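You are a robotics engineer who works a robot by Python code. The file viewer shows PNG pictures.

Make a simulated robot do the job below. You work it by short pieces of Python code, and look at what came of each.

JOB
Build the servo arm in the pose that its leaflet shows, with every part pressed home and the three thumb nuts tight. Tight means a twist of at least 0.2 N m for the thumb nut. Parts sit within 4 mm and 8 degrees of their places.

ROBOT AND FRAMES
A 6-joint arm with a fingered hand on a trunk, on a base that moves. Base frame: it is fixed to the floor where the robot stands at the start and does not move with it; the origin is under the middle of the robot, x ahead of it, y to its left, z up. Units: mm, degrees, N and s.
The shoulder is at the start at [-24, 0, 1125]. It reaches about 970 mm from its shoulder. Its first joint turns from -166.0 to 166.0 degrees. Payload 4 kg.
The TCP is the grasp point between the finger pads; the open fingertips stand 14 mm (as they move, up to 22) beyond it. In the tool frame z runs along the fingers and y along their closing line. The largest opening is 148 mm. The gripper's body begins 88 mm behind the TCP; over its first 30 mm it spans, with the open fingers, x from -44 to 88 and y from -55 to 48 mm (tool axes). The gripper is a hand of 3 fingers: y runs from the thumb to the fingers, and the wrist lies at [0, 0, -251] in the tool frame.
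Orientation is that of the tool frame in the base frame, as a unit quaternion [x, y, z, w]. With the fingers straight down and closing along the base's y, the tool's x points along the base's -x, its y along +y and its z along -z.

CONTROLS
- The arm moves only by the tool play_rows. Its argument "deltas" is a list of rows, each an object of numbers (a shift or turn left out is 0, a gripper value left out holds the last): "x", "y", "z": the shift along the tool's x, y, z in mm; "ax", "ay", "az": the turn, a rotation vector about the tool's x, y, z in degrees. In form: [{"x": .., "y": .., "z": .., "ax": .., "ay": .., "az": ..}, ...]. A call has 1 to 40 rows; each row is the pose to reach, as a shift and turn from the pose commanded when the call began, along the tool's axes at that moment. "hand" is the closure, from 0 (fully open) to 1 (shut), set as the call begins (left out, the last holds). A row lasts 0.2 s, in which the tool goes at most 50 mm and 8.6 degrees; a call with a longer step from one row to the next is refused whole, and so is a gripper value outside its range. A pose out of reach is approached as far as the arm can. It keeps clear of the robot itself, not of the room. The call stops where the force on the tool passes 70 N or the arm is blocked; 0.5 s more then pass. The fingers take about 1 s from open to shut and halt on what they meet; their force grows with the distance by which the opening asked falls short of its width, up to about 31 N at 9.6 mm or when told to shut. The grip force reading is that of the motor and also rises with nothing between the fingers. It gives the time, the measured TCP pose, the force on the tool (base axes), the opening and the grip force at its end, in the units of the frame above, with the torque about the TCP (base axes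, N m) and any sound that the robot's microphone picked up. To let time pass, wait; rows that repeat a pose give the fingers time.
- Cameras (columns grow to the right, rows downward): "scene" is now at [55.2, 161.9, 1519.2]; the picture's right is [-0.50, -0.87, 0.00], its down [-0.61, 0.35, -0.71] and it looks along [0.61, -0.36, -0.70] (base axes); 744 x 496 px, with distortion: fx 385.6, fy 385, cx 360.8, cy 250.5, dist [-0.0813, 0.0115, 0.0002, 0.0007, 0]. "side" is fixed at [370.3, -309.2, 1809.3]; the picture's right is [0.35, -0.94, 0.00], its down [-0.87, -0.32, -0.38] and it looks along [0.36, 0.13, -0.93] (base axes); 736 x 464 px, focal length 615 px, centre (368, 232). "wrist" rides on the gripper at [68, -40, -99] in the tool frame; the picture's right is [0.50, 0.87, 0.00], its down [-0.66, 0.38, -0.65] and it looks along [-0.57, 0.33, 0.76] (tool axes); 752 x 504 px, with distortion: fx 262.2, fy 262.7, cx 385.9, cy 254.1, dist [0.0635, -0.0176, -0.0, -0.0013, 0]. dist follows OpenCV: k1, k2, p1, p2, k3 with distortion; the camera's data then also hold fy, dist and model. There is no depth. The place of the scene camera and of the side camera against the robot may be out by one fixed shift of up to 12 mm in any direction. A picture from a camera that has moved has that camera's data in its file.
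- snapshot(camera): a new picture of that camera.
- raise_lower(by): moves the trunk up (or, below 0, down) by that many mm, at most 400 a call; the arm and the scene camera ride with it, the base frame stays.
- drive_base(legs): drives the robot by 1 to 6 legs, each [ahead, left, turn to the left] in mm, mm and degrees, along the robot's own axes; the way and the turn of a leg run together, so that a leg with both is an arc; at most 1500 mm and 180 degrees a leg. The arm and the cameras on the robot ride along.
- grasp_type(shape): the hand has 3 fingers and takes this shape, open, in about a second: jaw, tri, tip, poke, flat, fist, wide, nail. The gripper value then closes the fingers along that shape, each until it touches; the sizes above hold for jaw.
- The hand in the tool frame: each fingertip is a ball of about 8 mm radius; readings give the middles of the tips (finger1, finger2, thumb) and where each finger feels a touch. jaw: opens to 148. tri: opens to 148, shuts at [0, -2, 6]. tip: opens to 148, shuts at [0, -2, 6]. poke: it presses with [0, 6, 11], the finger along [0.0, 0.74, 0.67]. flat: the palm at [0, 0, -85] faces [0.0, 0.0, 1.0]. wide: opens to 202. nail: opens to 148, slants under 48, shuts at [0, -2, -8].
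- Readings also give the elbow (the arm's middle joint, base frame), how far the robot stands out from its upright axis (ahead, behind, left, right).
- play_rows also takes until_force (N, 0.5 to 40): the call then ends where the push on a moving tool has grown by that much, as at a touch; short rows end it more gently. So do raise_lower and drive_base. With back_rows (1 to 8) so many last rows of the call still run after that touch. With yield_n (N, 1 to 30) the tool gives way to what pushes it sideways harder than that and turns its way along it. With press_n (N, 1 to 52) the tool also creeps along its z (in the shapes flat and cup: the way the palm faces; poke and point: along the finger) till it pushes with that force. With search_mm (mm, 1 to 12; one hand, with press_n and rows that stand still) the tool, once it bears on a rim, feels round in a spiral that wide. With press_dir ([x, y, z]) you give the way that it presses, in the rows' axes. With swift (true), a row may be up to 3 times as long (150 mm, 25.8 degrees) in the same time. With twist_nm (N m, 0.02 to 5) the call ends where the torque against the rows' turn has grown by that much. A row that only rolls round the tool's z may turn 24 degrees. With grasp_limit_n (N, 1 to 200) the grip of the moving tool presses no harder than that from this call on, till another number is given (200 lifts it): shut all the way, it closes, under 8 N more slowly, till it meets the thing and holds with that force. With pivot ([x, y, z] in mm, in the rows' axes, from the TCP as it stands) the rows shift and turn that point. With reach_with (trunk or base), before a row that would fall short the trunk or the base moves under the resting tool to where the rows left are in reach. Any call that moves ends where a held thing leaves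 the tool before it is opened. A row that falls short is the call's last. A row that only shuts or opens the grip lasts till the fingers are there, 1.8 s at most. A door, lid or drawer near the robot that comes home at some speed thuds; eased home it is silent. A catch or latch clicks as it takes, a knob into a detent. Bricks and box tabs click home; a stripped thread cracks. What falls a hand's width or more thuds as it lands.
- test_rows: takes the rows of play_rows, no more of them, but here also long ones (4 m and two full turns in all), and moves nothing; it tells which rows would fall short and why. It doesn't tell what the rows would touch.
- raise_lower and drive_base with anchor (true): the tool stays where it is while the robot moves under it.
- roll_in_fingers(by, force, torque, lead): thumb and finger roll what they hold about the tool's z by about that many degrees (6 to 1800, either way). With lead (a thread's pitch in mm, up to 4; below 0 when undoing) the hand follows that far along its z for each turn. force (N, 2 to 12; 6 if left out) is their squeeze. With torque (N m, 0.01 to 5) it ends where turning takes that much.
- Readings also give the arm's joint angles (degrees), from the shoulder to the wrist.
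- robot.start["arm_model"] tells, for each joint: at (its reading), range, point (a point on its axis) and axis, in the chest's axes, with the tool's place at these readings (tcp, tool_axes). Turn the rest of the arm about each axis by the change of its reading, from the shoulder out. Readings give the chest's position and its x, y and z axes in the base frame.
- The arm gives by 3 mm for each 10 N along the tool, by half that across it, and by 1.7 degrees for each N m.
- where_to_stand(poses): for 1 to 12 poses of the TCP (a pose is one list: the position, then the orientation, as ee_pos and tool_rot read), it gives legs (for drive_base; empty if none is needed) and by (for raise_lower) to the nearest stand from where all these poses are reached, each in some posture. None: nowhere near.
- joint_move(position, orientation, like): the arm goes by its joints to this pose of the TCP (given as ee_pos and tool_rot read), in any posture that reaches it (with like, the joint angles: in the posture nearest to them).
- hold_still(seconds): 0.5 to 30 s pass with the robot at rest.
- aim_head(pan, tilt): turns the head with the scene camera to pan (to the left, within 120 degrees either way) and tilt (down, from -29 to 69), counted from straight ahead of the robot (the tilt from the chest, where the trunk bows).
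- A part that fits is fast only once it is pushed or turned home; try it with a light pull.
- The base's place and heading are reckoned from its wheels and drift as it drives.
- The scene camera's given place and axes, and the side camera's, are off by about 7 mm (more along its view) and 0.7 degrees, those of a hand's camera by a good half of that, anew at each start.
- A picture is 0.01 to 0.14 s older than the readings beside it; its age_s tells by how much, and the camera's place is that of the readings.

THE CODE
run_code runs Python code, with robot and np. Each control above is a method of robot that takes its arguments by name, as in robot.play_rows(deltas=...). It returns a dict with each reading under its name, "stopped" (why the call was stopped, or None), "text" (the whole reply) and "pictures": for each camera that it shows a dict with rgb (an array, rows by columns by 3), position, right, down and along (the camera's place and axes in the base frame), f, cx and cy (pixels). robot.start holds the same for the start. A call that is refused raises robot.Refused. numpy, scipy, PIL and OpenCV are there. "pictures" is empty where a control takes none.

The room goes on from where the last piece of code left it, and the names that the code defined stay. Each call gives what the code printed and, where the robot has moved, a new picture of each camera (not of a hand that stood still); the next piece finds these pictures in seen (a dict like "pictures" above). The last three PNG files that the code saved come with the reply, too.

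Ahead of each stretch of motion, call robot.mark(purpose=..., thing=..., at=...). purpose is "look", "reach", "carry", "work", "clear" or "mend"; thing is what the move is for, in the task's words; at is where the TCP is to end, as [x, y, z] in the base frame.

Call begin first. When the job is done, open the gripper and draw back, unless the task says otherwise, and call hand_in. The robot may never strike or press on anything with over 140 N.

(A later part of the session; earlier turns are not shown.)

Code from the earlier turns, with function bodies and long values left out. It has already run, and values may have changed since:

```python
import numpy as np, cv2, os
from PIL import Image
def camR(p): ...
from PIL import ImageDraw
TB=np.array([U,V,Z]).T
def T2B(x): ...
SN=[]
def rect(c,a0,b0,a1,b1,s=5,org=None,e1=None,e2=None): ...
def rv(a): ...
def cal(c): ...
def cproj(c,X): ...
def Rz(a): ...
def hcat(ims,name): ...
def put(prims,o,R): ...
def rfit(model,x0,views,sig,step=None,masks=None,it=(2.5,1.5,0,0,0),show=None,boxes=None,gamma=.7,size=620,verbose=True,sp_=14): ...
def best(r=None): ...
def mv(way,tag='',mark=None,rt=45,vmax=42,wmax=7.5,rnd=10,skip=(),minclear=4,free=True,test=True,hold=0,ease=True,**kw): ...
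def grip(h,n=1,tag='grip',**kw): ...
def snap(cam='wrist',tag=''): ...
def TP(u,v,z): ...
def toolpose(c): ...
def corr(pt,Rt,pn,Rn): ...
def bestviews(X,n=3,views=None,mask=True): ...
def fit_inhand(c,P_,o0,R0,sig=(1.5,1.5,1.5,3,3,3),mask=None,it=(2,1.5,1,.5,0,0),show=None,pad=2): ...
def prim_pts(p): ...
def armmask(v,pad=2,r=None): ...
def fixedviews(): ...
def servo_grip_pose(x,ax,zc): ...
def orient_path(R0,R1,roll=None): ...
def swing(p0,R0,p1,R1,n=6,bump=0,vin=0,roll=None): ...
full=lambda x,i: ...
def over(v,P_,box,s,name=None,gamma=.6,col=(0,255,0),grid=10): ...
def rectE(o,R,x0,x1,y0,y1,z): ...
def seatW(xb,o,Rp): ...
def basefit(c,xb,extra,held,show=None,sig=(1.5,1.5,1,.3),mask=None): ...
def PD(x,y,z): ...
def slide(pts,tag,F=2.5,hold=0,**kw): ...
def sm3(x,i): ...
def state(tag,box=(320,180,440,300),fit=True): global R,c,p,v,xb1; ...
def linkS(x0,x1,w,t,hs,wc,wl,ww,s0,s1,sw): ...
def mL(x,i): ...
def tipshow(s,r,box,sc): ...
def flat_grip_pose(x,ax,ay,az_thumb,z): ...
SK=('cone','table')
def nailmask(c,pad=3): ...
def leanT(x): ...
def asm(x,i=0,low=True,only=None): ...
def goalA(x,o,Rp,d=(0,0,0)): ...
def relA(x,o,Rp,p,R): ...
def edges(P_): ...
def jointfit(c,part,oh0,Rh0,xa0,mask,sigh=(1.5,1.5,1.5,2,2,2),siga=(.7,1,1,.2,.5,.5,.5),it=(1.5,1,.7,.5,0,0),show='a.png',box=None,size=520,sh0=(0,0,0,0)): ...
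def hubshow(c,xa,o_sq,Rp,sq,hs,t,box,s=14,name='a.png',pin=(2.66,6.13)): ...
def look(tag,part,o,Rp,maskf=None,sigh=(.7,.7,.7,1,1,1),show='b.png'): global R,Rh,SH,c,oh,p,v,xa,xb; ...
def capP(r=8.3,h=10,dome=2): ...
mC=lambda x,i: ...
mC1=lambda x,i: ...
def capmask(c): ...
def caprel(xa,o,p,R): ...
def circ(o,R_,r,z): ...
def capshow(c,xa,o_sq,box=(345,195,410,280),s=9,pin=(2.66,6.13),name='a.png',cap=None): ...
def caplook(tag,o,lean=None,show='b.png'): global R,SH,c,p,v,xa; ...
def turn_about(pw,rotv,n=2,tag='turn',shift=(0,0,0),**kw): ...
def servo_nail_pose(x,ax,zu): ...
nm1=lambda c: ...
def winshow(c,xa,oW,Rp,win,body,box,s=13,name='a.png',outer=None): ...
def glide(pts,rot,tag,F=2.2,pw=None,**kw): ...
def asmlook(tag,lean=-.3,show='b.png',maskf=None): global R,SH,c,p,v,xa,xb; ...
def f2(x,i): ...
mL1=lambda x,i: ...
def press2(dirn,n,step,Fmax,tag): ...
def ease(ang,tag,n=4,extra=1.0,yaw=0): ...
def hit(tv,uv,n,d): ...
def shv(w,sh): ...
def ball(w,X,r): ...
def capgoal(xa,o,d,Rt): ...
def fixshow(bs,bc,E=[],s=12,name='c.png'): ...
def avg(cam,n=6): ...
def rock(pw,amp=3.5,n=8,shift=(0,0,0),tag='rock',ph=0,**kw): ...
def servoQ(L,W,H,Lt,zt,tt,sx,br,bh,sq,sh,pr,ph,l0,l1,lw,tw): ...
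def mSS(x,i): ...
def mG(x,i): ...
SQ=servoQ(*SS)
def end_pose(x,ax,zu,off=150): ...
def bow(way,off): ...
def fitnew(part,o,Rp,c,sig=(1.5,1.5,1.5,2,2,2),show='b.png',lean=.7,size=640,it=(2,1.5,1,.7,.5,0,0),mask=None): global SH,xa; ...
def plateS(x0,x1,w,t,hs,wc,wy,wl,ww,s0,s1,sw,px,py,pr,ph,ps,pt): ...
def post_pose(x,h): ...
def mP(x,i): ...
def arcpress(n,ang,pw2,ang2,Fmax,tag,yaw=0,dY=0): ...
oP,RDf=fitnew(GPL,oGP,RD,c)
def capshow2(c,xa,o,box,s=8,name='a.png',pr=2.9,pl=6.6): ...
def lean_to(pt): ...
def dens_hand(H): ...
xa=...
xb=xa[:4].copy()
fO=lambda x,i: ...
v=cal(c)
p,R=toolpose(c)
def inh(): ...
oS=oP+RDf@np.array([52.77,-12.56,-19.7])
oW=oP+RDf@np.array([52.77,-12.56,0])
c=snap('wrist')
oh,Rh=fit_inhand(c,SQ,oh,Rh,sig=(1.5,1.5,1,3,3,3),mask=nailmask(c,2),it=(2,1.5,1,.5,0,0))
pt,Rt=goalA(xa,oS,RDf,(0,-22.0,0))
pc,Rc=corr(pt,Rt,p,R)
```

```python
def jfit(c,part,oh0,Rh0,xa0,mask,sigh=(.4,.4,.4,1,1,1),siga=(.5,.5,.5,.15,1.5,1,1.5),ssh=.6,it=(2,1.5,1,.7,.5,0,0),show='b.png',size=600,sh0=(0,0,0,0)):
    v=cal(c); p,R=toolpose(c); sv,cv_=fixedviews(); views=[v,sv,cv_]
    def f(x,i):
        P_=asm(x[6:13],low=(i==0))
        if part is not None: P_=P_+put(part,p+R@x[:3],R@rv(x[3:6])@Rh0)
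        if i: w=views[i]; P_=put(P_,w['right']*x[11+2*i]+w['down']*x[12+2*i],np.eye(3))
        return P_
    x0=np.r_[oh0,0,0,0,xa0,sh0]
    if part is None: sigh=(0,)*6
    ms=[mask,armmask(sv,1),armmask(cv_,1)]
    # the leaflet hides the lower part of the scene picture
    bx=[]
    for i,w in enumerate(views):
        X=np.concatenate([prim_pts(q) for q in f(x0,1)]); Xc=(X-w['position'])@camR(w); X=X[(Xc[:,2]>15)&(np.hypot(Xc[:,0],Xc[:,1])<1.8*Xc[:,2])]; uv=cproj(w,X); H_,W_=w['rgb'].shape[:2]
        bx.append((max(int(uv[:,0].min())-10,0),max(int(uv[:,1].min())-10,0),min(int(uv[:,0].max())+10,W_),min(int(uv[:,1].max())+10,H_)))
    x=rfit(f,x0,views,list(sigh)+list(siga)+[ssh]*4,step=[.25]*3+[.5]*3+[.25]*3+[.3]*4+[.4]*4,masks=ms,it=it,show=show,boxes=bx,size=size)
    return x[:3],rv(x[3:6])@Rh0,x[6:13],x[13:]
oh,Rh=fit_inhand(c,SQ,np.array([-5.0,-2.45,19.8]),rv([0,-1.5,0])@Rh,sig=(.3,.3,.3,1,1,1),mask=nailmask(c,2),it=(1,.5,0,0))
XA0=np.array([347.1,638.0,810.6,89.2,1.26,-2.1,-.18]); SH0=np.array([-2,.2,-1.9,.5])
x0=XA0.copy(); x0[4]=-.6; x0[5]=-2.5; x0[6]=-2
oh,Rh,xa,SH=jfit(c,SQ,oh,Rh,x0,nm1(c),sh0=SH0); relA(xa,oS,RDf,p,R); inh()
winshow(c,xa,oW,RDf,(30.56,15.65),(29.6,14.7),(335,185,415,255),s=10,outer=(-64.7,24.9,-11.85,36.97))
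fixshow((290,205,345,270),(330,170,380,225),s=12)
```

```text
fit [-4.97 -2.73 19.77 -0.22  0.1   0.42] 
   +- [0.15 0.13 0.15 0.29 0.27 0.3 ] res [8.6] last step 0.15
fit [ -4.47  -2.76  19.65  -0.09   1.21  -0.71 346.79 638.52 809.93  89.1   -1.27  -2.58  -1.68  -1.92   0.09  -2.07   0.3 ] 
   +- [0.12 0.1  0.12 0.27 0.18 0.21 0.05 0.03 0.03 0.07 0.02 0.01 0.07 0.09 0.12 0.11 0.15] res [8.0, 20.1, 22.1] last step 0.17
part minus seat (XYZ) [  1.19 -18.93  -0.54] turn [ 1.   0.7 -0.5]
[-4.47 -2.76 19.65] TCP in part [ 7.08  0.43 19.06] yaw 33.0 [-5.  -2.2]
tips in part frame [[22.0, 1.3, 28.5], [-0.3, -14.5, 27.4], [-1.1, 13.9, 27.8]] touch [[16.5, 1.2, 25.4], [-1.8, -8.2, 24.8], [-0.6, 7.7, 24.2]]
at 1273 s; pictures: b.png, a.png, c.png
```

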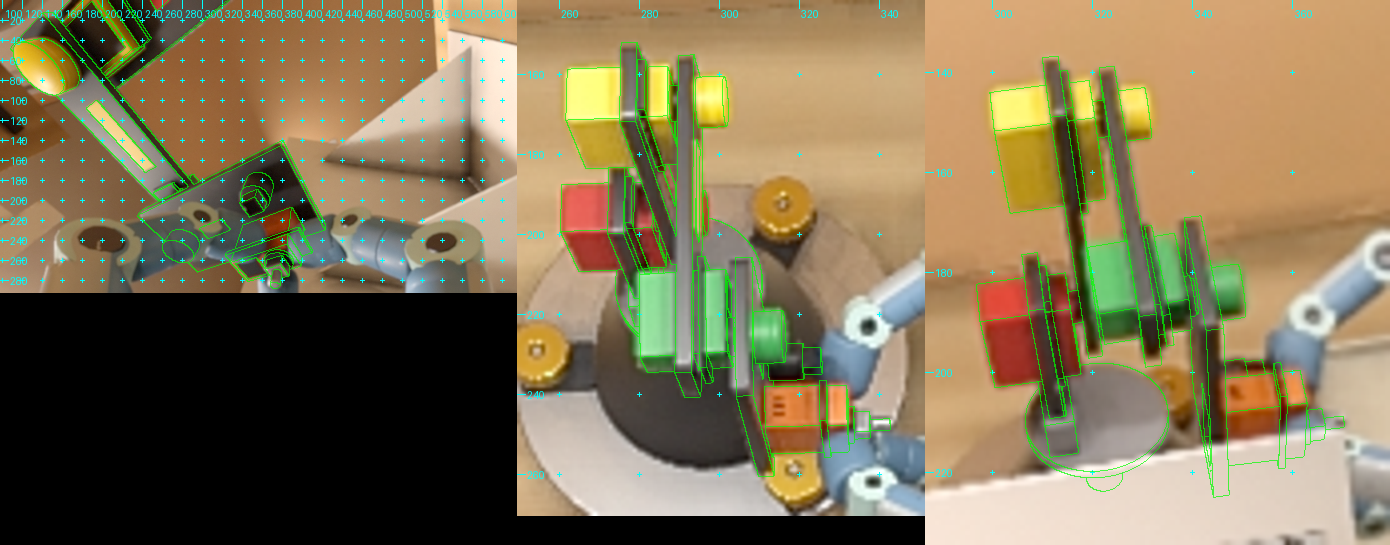

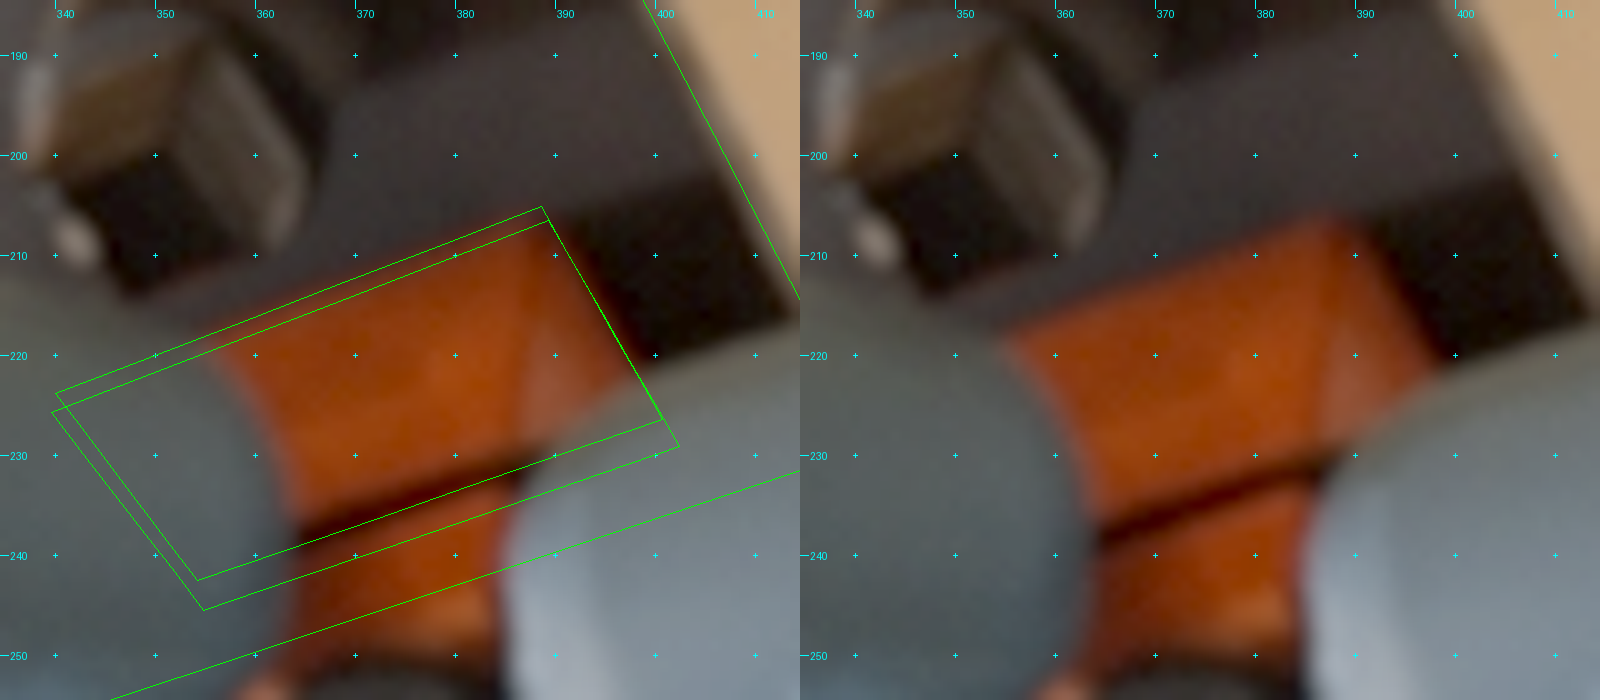

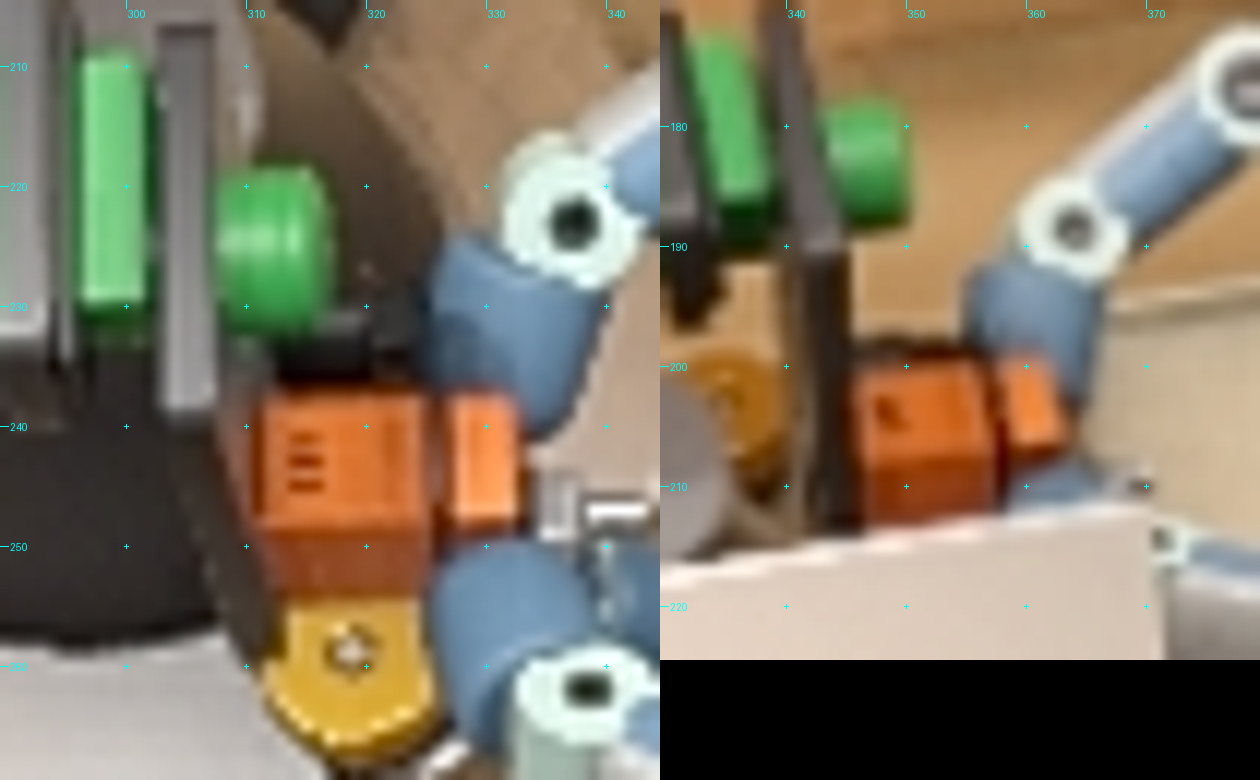

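```python
r=glide([(-.6,0.2,.3),(-1.2,0.6,.6),(-1.5,1.5,.9),(-1.6,3,1.1)],(-1.3,-.6,0.1),'orange_in4',F=2.5,pw=p+R@oh)
def look2(tag,part,o,Rp,dl=(0,0,0),maskf=None,**kw):
    global c,v,p,R,oh,Rh,xa,SH,xb
    c=snap('wrist',tag); v=cal(c); p,R=toolpose(c); x0=xa.copy(); x0[4:7]+=dl
    oh,Rh,xa,SH=jfit(c,part,oh,Rh,x0,(maskf or nm1)(c),sh0=SH,**kw); xb=xa[:4].copy()
    return relA(xa,o,Rp,p,R)
e,a=look2('orange_in4',SQ,oS,RDf,dl=(-.5,0,-.3)); inh(); print(xa.round(2))
winshow(c,xa,oW,RDf,(30.56,15.65),(29.6,14.7),(335,185,415,255),s=10,outer=(-64.7,24.9,-11.85,36.97))
```

```text
[orange_in4] t=1274.3 T [398.3  530.54 991.07] dev [-0.26 -0.75  0.44] F(T) [-0.4  1.3  0.8] M(T) [-0.    0.01  0.01] open 16.5 grip 6.8 q [ 12  56  91  81 102  80]
   went (plate XYZ) [-2.   3.1  1.4] [[12.1, 7.0, -10.6], [-15.0, 8.2, -7.4], [-0.3, -16.1, -8.1]] [[7.7, 1.6, -6.4], [-11.8, 1.7, -4.1], [-4.3, -10.6, -2.8]]
fit [ -4.28  -2.83  19.81   0.24   0.8   -0.47 347.88 637.82 810.41  89.18  -0.62  -2.63  -1.38  -2.05  -0.08  -2.06   0.33] 
   +- [0.14 0.14 0.11 0.3  0.24 0.24 0.04 0.03 0.03 0.06 0.02 0.02 0.06 0.09 0.12 0.1  0.16] res [10.5, 19.7, 21.9] last step 0.4
part minus seat (XYZ) [ -0.26 -12.4    1.1 ] turn [-1.1  0.1 -1.7]
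[-4.28 -2.83 19.81] TCP in part [ 7.15  0.44 19.16] yaw 32.6 [-5.9 -1.9]
tips in part frame [[22.1, 1.3, 28.2], [-0.3, -14.3, 27.8], [-0.9, 14.1, 27.8]] touch [[15.1, 3.4, 24.7], [-1.4, -7.2, 24.4], [-1.8, 7.2, 22.7]]
[347.88 637.82 810.41  89.18  -0.62  -2.63  -1.38]
at 1274 s; pictures: scene, wrist, side, b.png, a.png
```

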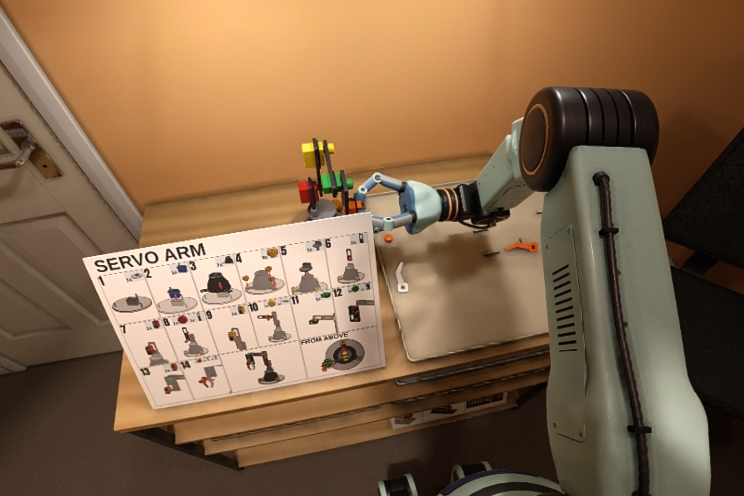

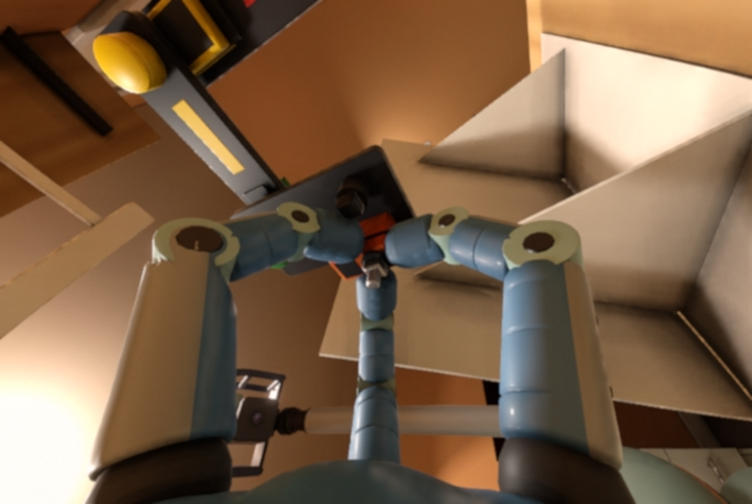

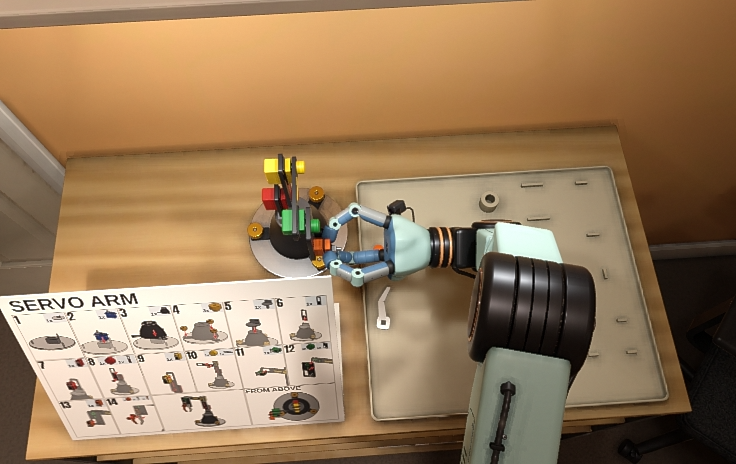

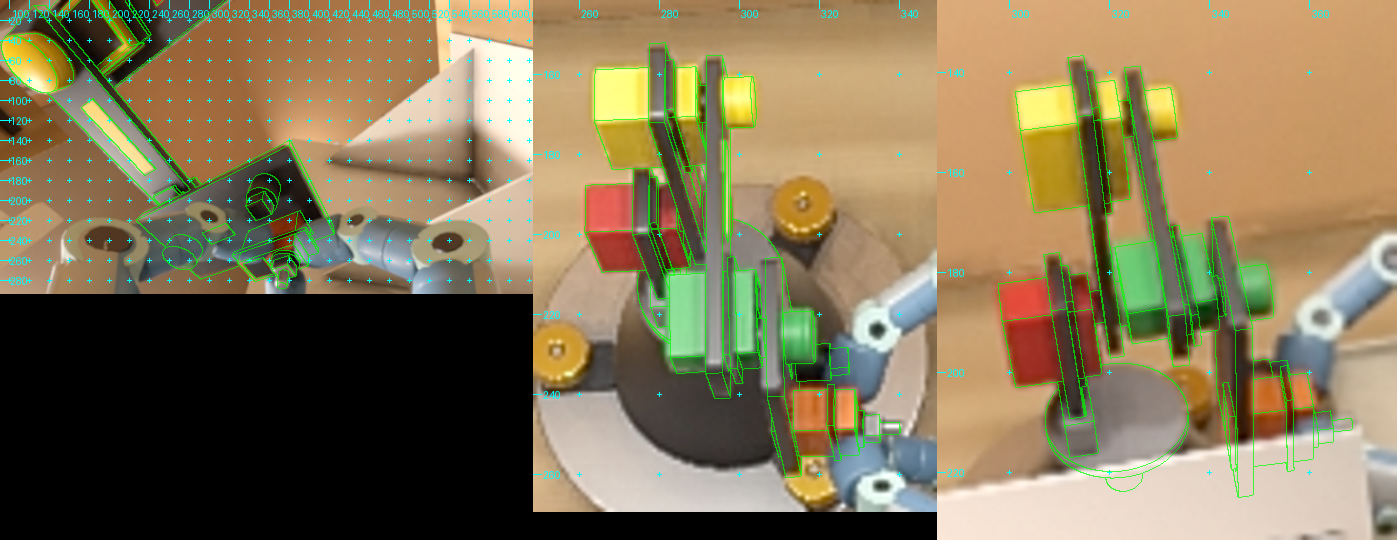

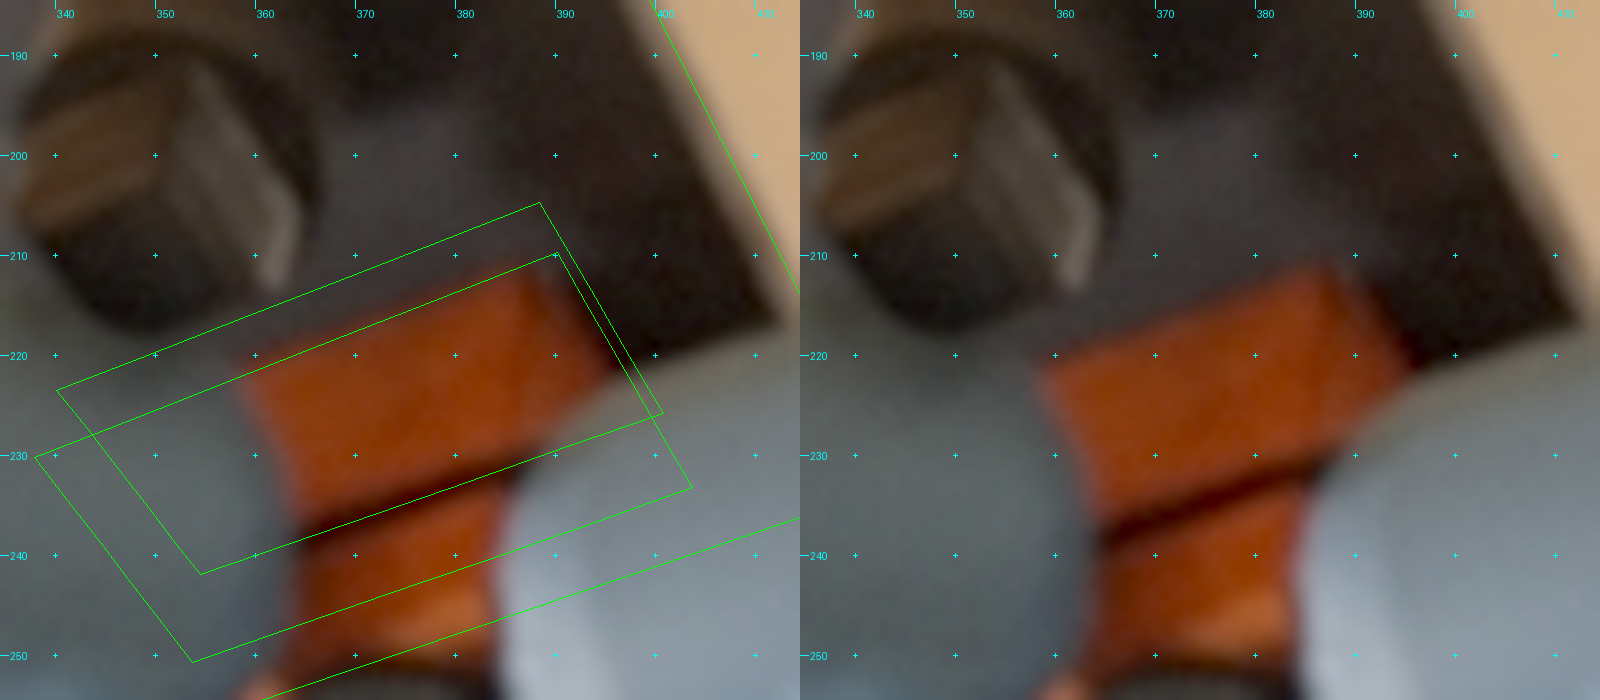

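```python
oo,R_=leanT(xa); ax_=(TB@Rz(xb[3])).T@(R_@RDf@[0,0,-1.]); print(ax_)
pts=[tuple(ax_*t+np.array([0,0,.02*t])) for t in (2,4.5,7,9.5,11.5,13,14.5)]
r=glide(pts,(0,0,1.0),'orange_in5',F=2.6,pw=oo+R_@oW)
e,a=look2('orange_in5',SQ,oS,RDf,dl=(-.6,0,-.3)); inh(); print(xa.round(2))
winshow(c,xa,oW,RDf,(30.56,15.65),(29.6,14.7),(325,185,415,265),s=9,outer=(-64.7,24.9,-11.85,36.97))
```

```text
[0.02 1.   0.01]
[orange_in5] t=1276.0 T [388.63 532.27 990.92] dev [ 4.54  0.33 -0.19] F(T) [ 1.2  0.3 -0.2] M(T) [-0.04 -0.    0.01] open 16.8 grip 5.8 q [ 11  56  90  81 102  80]
   STOP: stopped in row 6: the force on the tool changed by as much as was asked; the commanded pose now lies on the row's line, as far along as the tool got
   went (plate XYZ) [ 1.6  9.7 -0.2] [[12.3, 6.3, -10.3], [-15.0, 8.2, -7.4], [-0.3, -16.1, -8.1]] [[8.6, 3.9, -7.4], [-12.0, 2.2, -3.2], [-2.9, -12.1, -3.4]]
fit [ -4.33  -3.19  19.78   0.37  -0.56  -0.82 346.33 638.26 810.42  89.03  -0.86  -2.55  -1.13  -2.13   0.46  -1.83   0.85] 
   +- [0.13 0.15 0.12 0.3  0.19 0.28 0.04 0.03 0.03 0.06 0.02 0.01 0.06 0.09 0.13 0.11 0.16] res [8.6, 20.5, 22.6] last step 0.08
part minus seat (XYZ) [ 0.33 -5.01  0.96] turn [-0.6 -0.7 -0.8]
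[-4.33 -3.19 19.78] TCP in part [ 7.16  0.1  19.21] yaw 31.8 [-5.3 -1.4]
tips in part frame [[21.8, 1.5, 28.2], [-0.6, -14.5, 27.8], [-0.8, 13.9, 27.7]] touch [[17.2, 1.5, 25.7], [-1.5, -8.0, 23.5], [-1.3, 9.0, 23.2]]
[346.33 638.26 810.42  89.03  -0.86  -2.55  -1.13]
at 1276 s; pictures: scene, wrist, side, b.png, a.png
```

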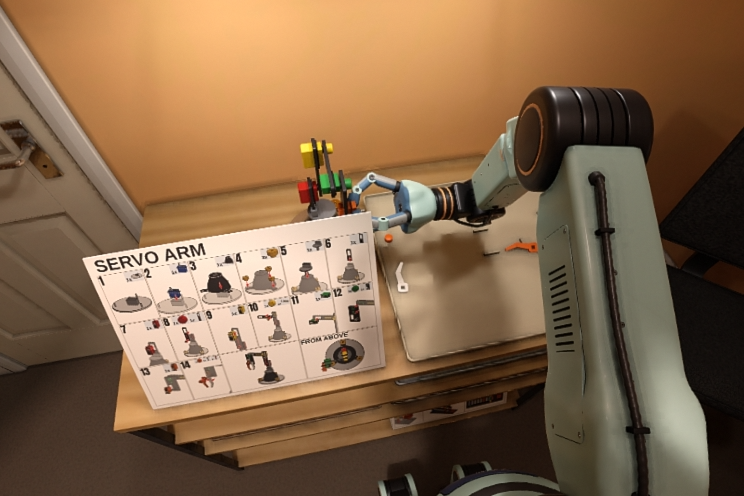

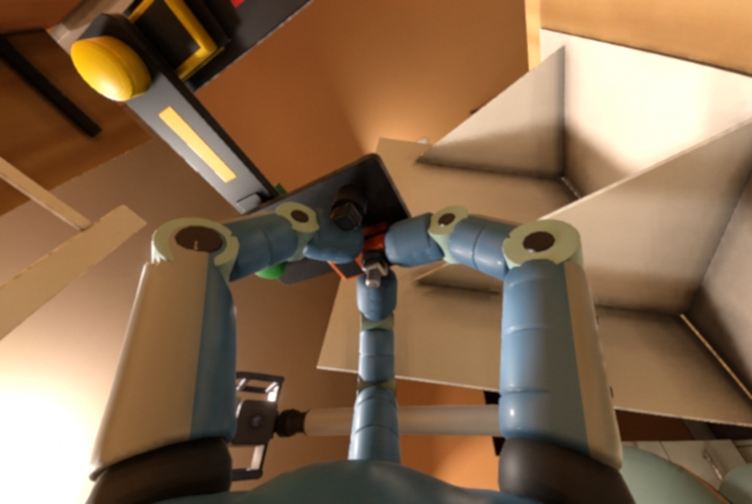

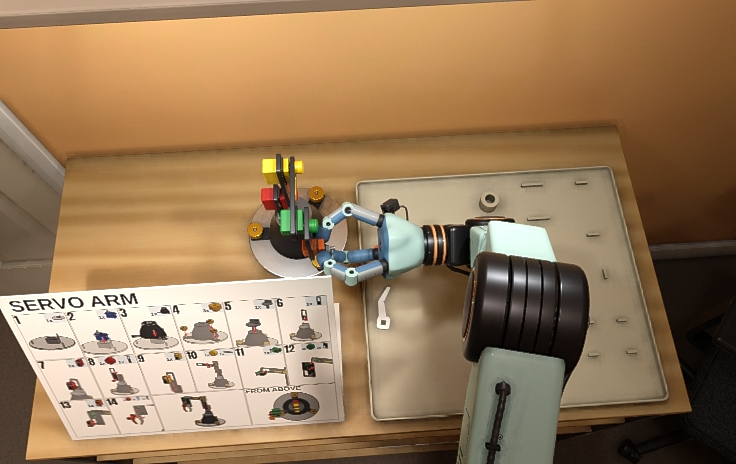

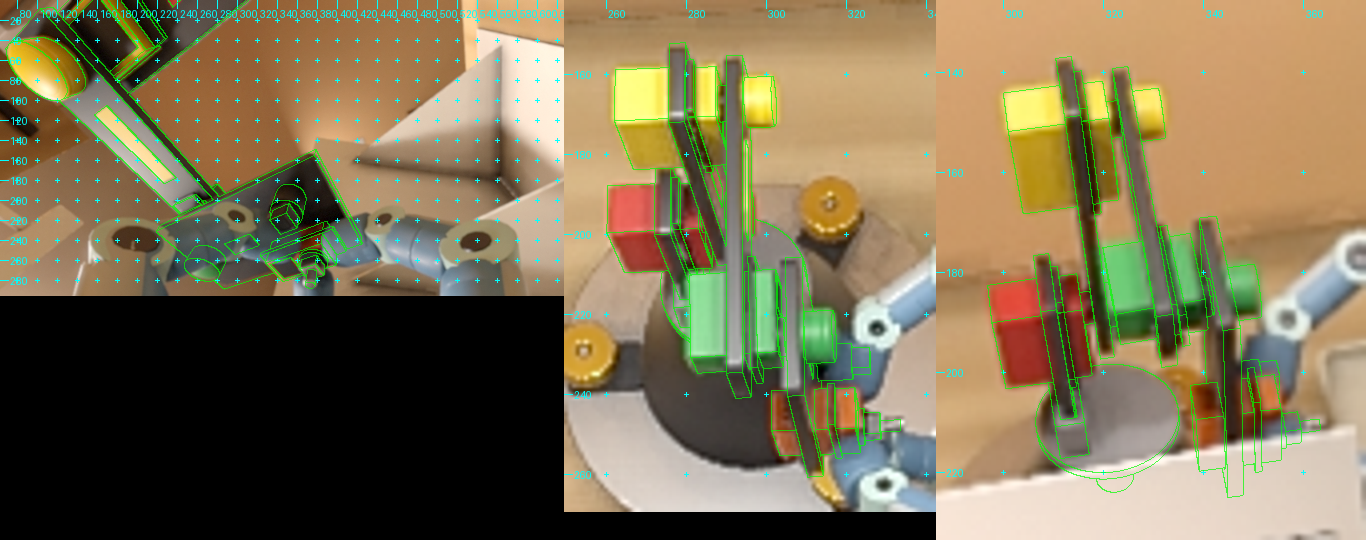

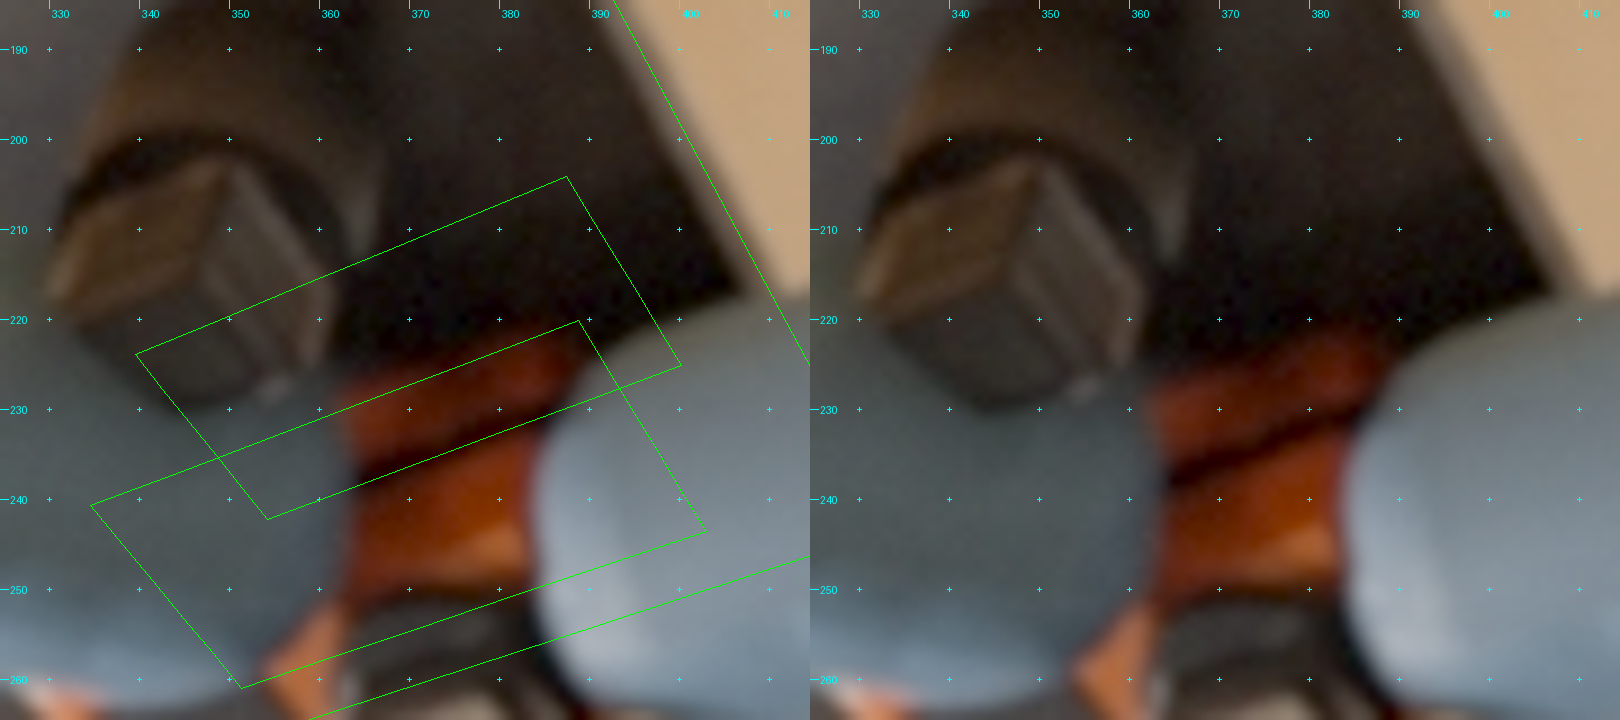

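```python
robot.mark(purpose='work',thing='orange servo',at=[float(x) for x in best()[0]+PD(0,7,0)])
d_=PD(-.15,1,.12); r=press2(d_/np.linalg.norm(d_),8,1.4,4.0,'orange_press')
e,a=look2('orange_press',SQ,oS,RDf,dl=(-.8,0,-.5)); inh(); print(xa.round(2))
winshow(c,xa,oW,RDf,(30.56,15.65),(29.6,14.7),(325,185,415,265),s=9,outer=(-64.7,24.9,-11.85,36.97))
```

```text
went 0.3 F 1.5 [1.5 0.3 0.2] [1.5 0.3 0.2]  
went 1.7 F 1.6 [1.6 0.2 0.4] [1.6 0.2 0.4]  
went 3.4 F 0.6 [ 0.4  1.  -0.7] [ 0.4  1.  -0.7]  
went 4.4 F 1.8 [1.7 1.3 0.2] [1.7 1.3 0.2]  
went 5.6 F 1.3 [1.2 0.8 0.4] [1.2 0.8 0.4]  
went 7.0 F 2.0 [2.  0.3 0.2] [2.  0.3 0.2]  
went 8.1 F 2.9 [2.9 0.4 0.5] [2.9 0.4 0.5] snap 
fit [ -4.35  -3.38  20.27  -0.87   0.31   0.86 345.39 638.21 810.64  88.84  -1.94  -3.02  -0.93  -3.5    0.09  -3.08   0.64] 
   +- [0.12 0.13 0.13 0.26 0.18 0.24 0.04 0.03 0.03 0.06 0.02 0.01 0.06 0.11 0.15 0.13 0.18] res [9.5, 23.8, 23.1] last step 0.08
part minus seat (XYZ) [-0.14  0.44  1.97] turn [-0.3  0.5 -0.3]
[-4.35 -3.38 20.27] TCP in part [ 7.58 -0.17 19.59] yaw 32.6 [-5.6 -2.4]
tips in part frame [[22.2, 1.3, 29.1], [-0.6, -14.7, 29.1], [-0.4, 13.4, 28.3]] touch [[18.5, 2.1, 23.4], [-1.3, -8.0, 24.2], [-1.9, 10.8, 25.1]]
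[345.39 638.21 810.64  88.84  -1.94  -3.02  -0.93]
at 1281 s; pictures: scene, wrist, side, b.png, a.png
```

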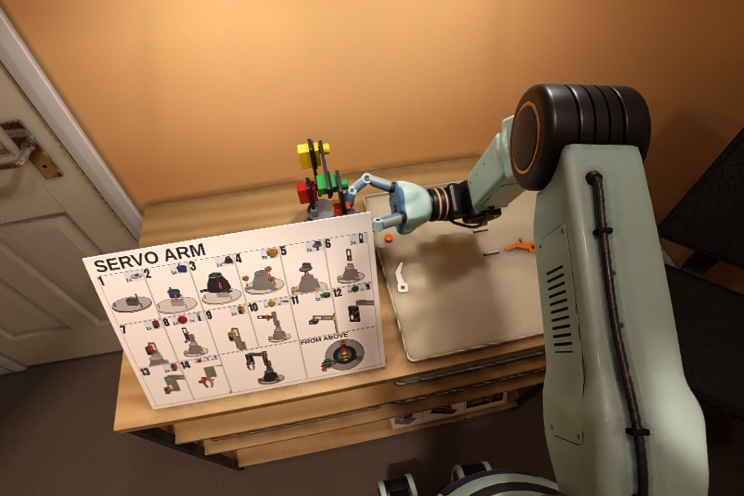

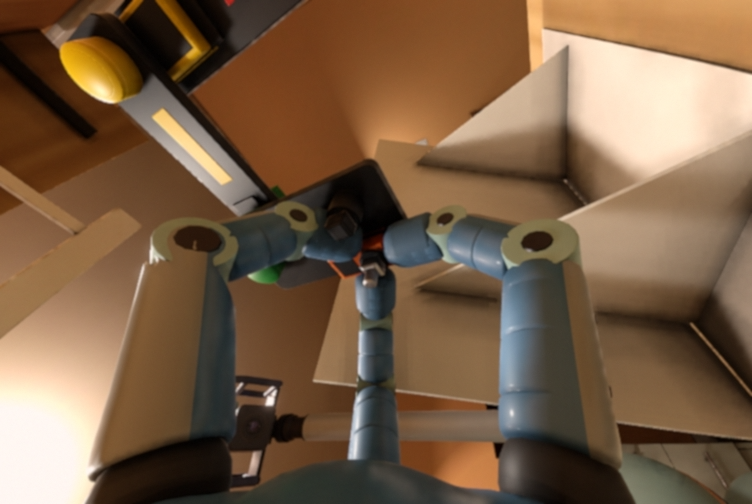

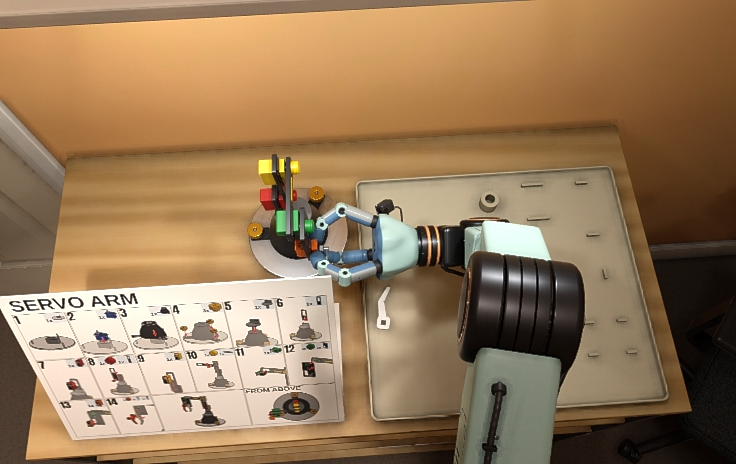

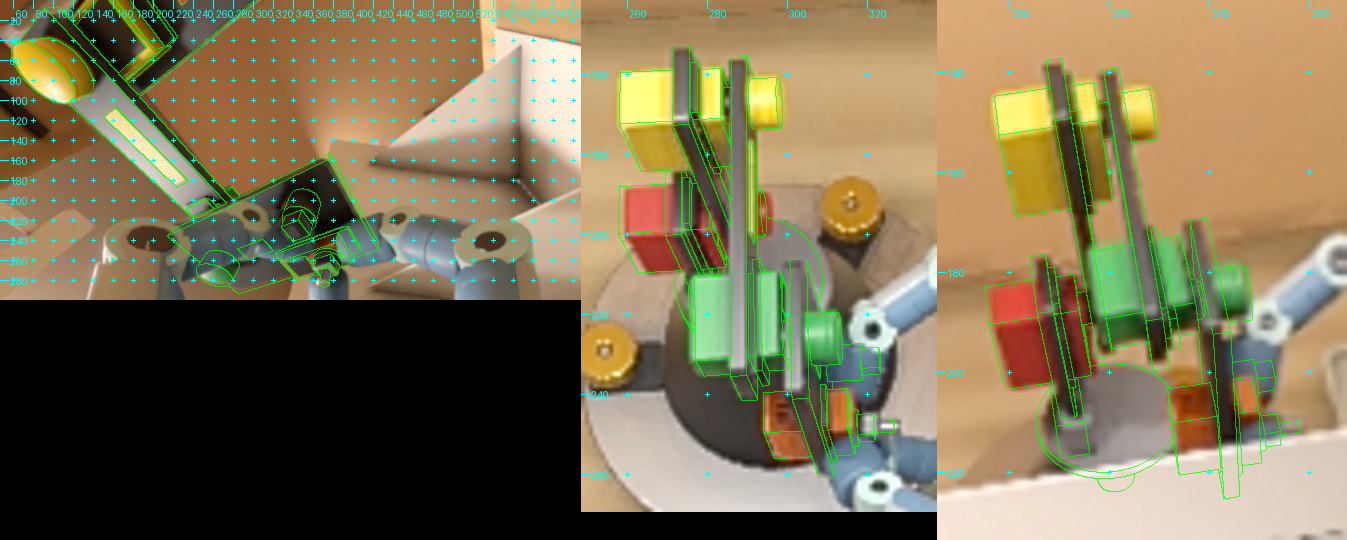

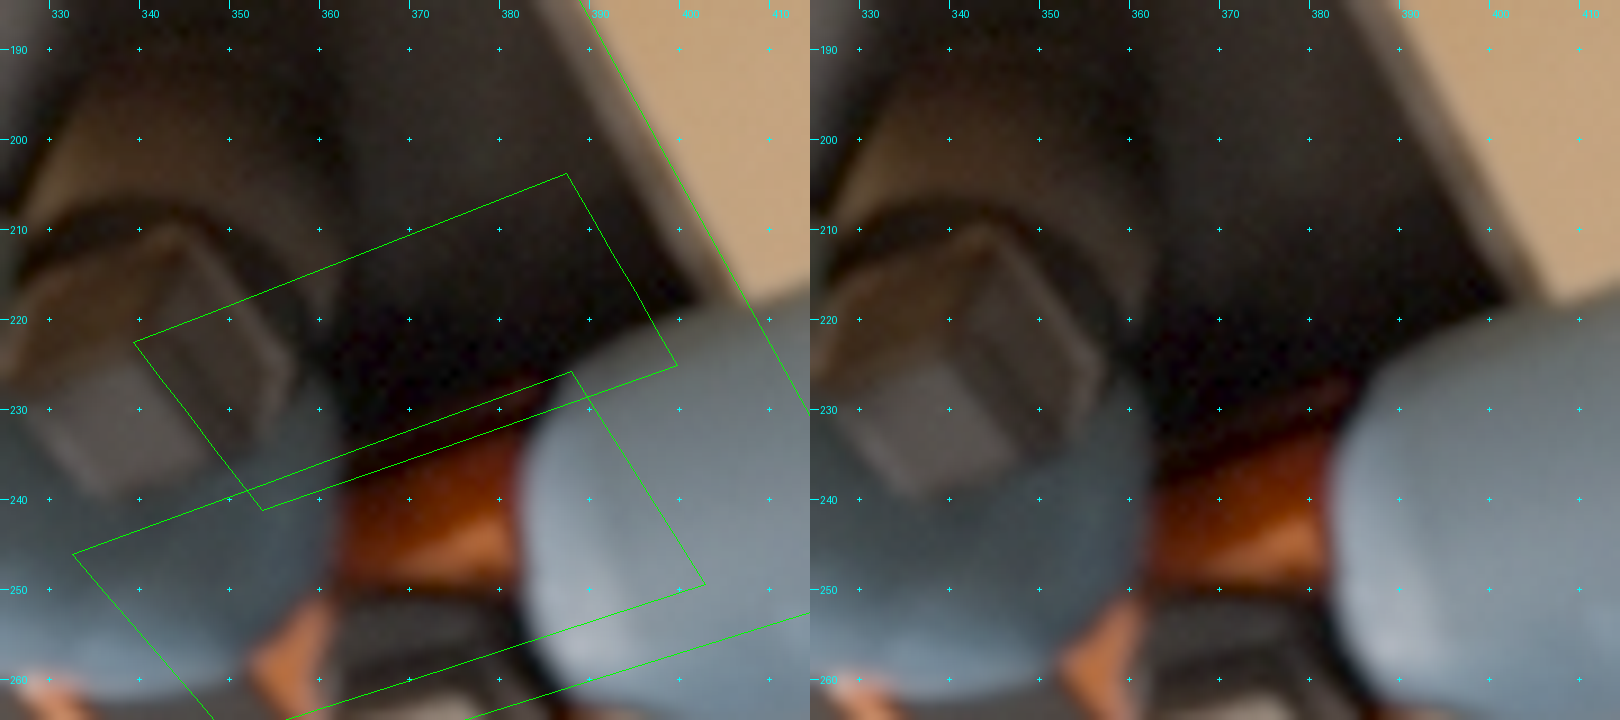

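```python
robot.mark(purpose='clear',thing='orange servo',at=[float(x) for x in best()[0]+PD(0,-50,0)])
r=ease(3.3,'orange_ease',n=4,extra=0.8,yaw=1.4)
r=grip(.86,1,'orange_release')
r=slide([(0,-2,.2),(0,-7,.3),(0,-16,.3),(0,-28,0),(0,-40,0),(0,-46,0)],'orange_off',F=3.0)
```

```text
[orange_ease] t=1281.7 T [387.71 532.17 988.26] dev [ 0.51 -0.   -0.55] F(T) [ 0.9  0.8 -0.9] M(T) [ 0.02 -0.06 -0.04] open 16.3 grip 5.2 q [ 10  59  87  81 106  81]
[orange_release] t=1282.7 T [387.2  531.63 988.21] dev [-0.   -0.54 -0.61] F(T) [ 1.2 -0.5  0.8] M(T) [ 0.02 -0.02  0.01] open 19.9 grip 0.1 q [ 10  59  87  81 106  81]
   meanF(T) [ 0.75 -0.19  0.02]
   tips [[14.0, 8.0, -10.2], [-15.7, 7.7, -8.0], [-0.4, -17.8, -8.4]] touch [[11.6, 4.7, -3.3], None, [2.7, -19.0, -9.4]]
[orange_off] t=1285.2 T [433.71 530.47 988.25] dev [ 0.51 -0.76 -0.57] F(T) [ 0.4  0.1 -0.3] M(T) [-0.01  0.    0.01] open 20.6 grip 0.0 q [ 15  60  84  78 108  82]
   went (plate XYZ) [ -0.2 -46.5   0. ]
at 1285 s; pictures: scene, wrist, side
```

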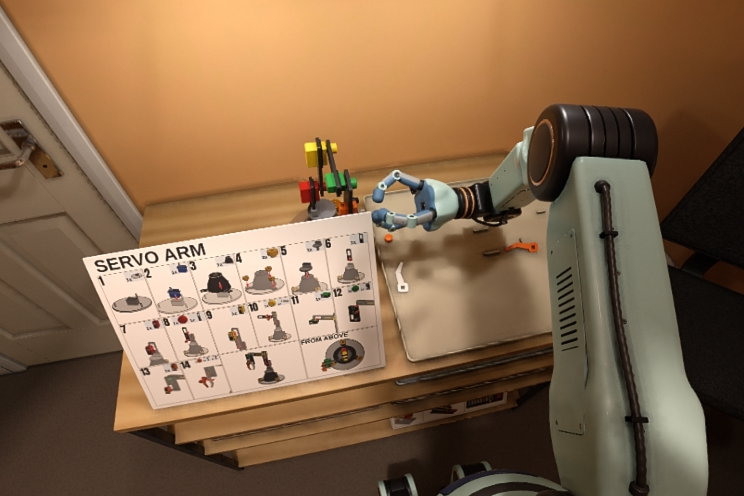

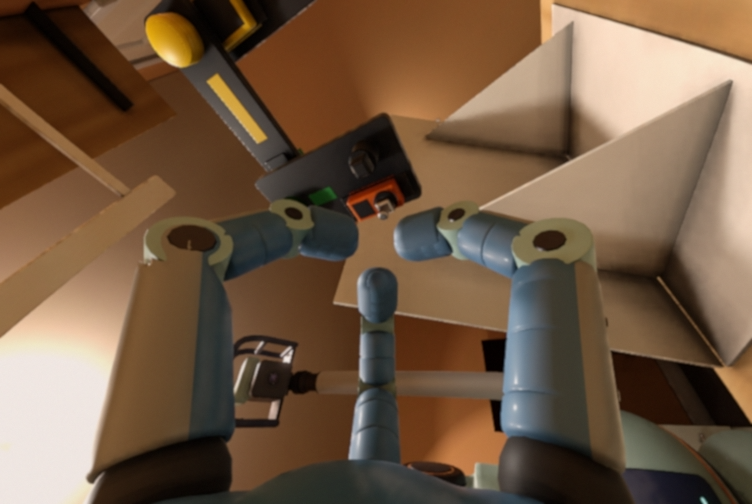

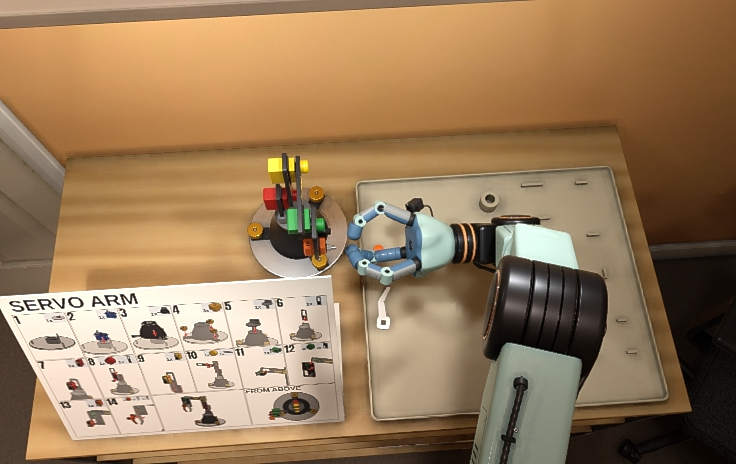

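```python
c=snap('wrist','orange_off'); xa=XA0.copy(); SH=SH0.copy()
oSf,RSf=fitnew(SQ,oS,RDf,c,sig=(1,1.5,1,1.5,1.5,1.5),lean=1.1,mask=nm1(c))
print(xa.round(2),SH.round(2))
v=cal(c); oo,R_=leanT(xa)
E=[rectE(oo+R_@oSf,R_@RSf,6.94-3.87,6.94+3.87,-3.87,3.87,36.4),circ(oo+R_@(oSf+RSf@[6.94,0,0]),R_@RSf,2.5,43.5),rectE(oo+R_@oP,R_@RDf,59.5-3.8,59.5+3.8,12.61-3.8,12.61+3.8,18.74),circ(oo+R_@(oP+RDf@[59.5,12.61,0]),R_@RDf,6.53,12.28)]
hcat([over(v,E,(335,130,420,230),9,gamma=.5),over(v,[],(335,130,420,230),9,gamma=.5)],'a.png')
def topview(cc,z,u0,v0,u1,v1,s=10,gamma=.8):
    a=rect(cal(cc) if 'pf' in cc else cc,u0,v0,u1,v1,s,org=TP(0,0,z),e1=T2B([1,0,0]),e2=T2B([0,1,0])); im=Image.fromarray((255*(a/255.)**gamma).astype(np.uint8)); d=ImageDraw.Draw(im)
    for u in range(int(np.ceil(u0/10)*10),int(u1),10):
        d.text(((u-u0)*s+2,0),str(u),fill=(0,255,255))
        for w in range(int(np.ceil(v0/10)*10),int(v1),10): x_,y_=(u-u0)*s,(v1-w)*s; d.line([x_-3,y_,x_+3,y_],fill=(0,255,255)); d.line([x_,y_-3,x_,y_+3],fill=(0,255,255))
    for w in range(int(np.ceil(v0/10)*10),int(v1),10): d.text((0,(v1-w)*s),str(w),fill=(0,255,255))
    return im
print(bestviews(TP(480,480,810),8,[s for s in SN if s['cam']=='wrist' and 'pf' in s]))
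print(bestviews(TP(770,500,812),8,[s for s in SN if s['cam']=='wrist' and 'pf' in s]))
```

```text
fit [-100.37  -23.93  191.39    1.59   -0.1     0.55  347.61  638.13  810.21   89.26    1.13   -2.3    -0.31   -1.92    0.34   -1.76    0.57] 
   +- [0.11 0.1  0.12 0.19 0.17 0.21 0.05 0.03 0.03 0.06 0.03 0.02 0.06 0.09 0.12 0.1  0.15] res [7.9, 19.7, 21.7] last step 0.06
seat [-100.37  -23.93  191.39] nominal [-100.15  -23.74  190.6 ] turn [ 1.6 -0.1  0.5]
[347.61 638.13 810.21  89.26   1.13  -2.3   -0.31] [-1.92  0.34 -1.76  0.57]
[(np.float64(149.10517057706986), 483, 133, np.float64(0.85), [578.0, 80.0]), (np.float64(151.67632938875659), 482, 136, np.float64(0.85), [573.0, 85.0]), (np.float64(154.374173148507), 485, 137, np.float64(0.84), [593.0, 67.0]), (np.float64(154.40011614781926), 484, 137, np.float64(0.84), [594.0, 66.0]), (np.float64(181.83146030424956), 481, 171, np.float64(0.92), [520.0, 65.0]), (np.float64(357.5876733081326), 18, 267, np.float64(0.66), [622.0, 202.0]), (np.float64(367.9466767001027), 17, 241, np.float64(0.54), [675.0, 239.0]), (np.float64(372.11770811498843), 95, 243, np.float64(0.54), [51.0, 212.0])]
[(np.float64(186.5856278854199), 248, 156, np.float64(0.77), [126.0, 83.0]), (np.float64(186.84352406382322), 247, 156, np.float64(0.77), [126.0, 83.0]), (np.float64(202.9316431654687), 249, 179, np.float64(0.83), [172.0, 75.0]), (np.float64(203.99064484476375), 69, 185, np.float64(0.87), [276.0, 160.0]), (np.float64(209.8530215732862), 246, 190, np.float64(0.87), [198.0, 60.0]), (np.float64(288.9154010560922), 113, 195, np.float64(0.57), [89.0, 217.0]), (np.float64(289.45710485522113), 112, 226, np.float64(0.7), [145.0, 170.0]), (np.float64(759.6204350829415), 94, 431, np.float64(0.45), [718.0, 432.0])]
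at 1285 s; pictures: b.png, a.png
```

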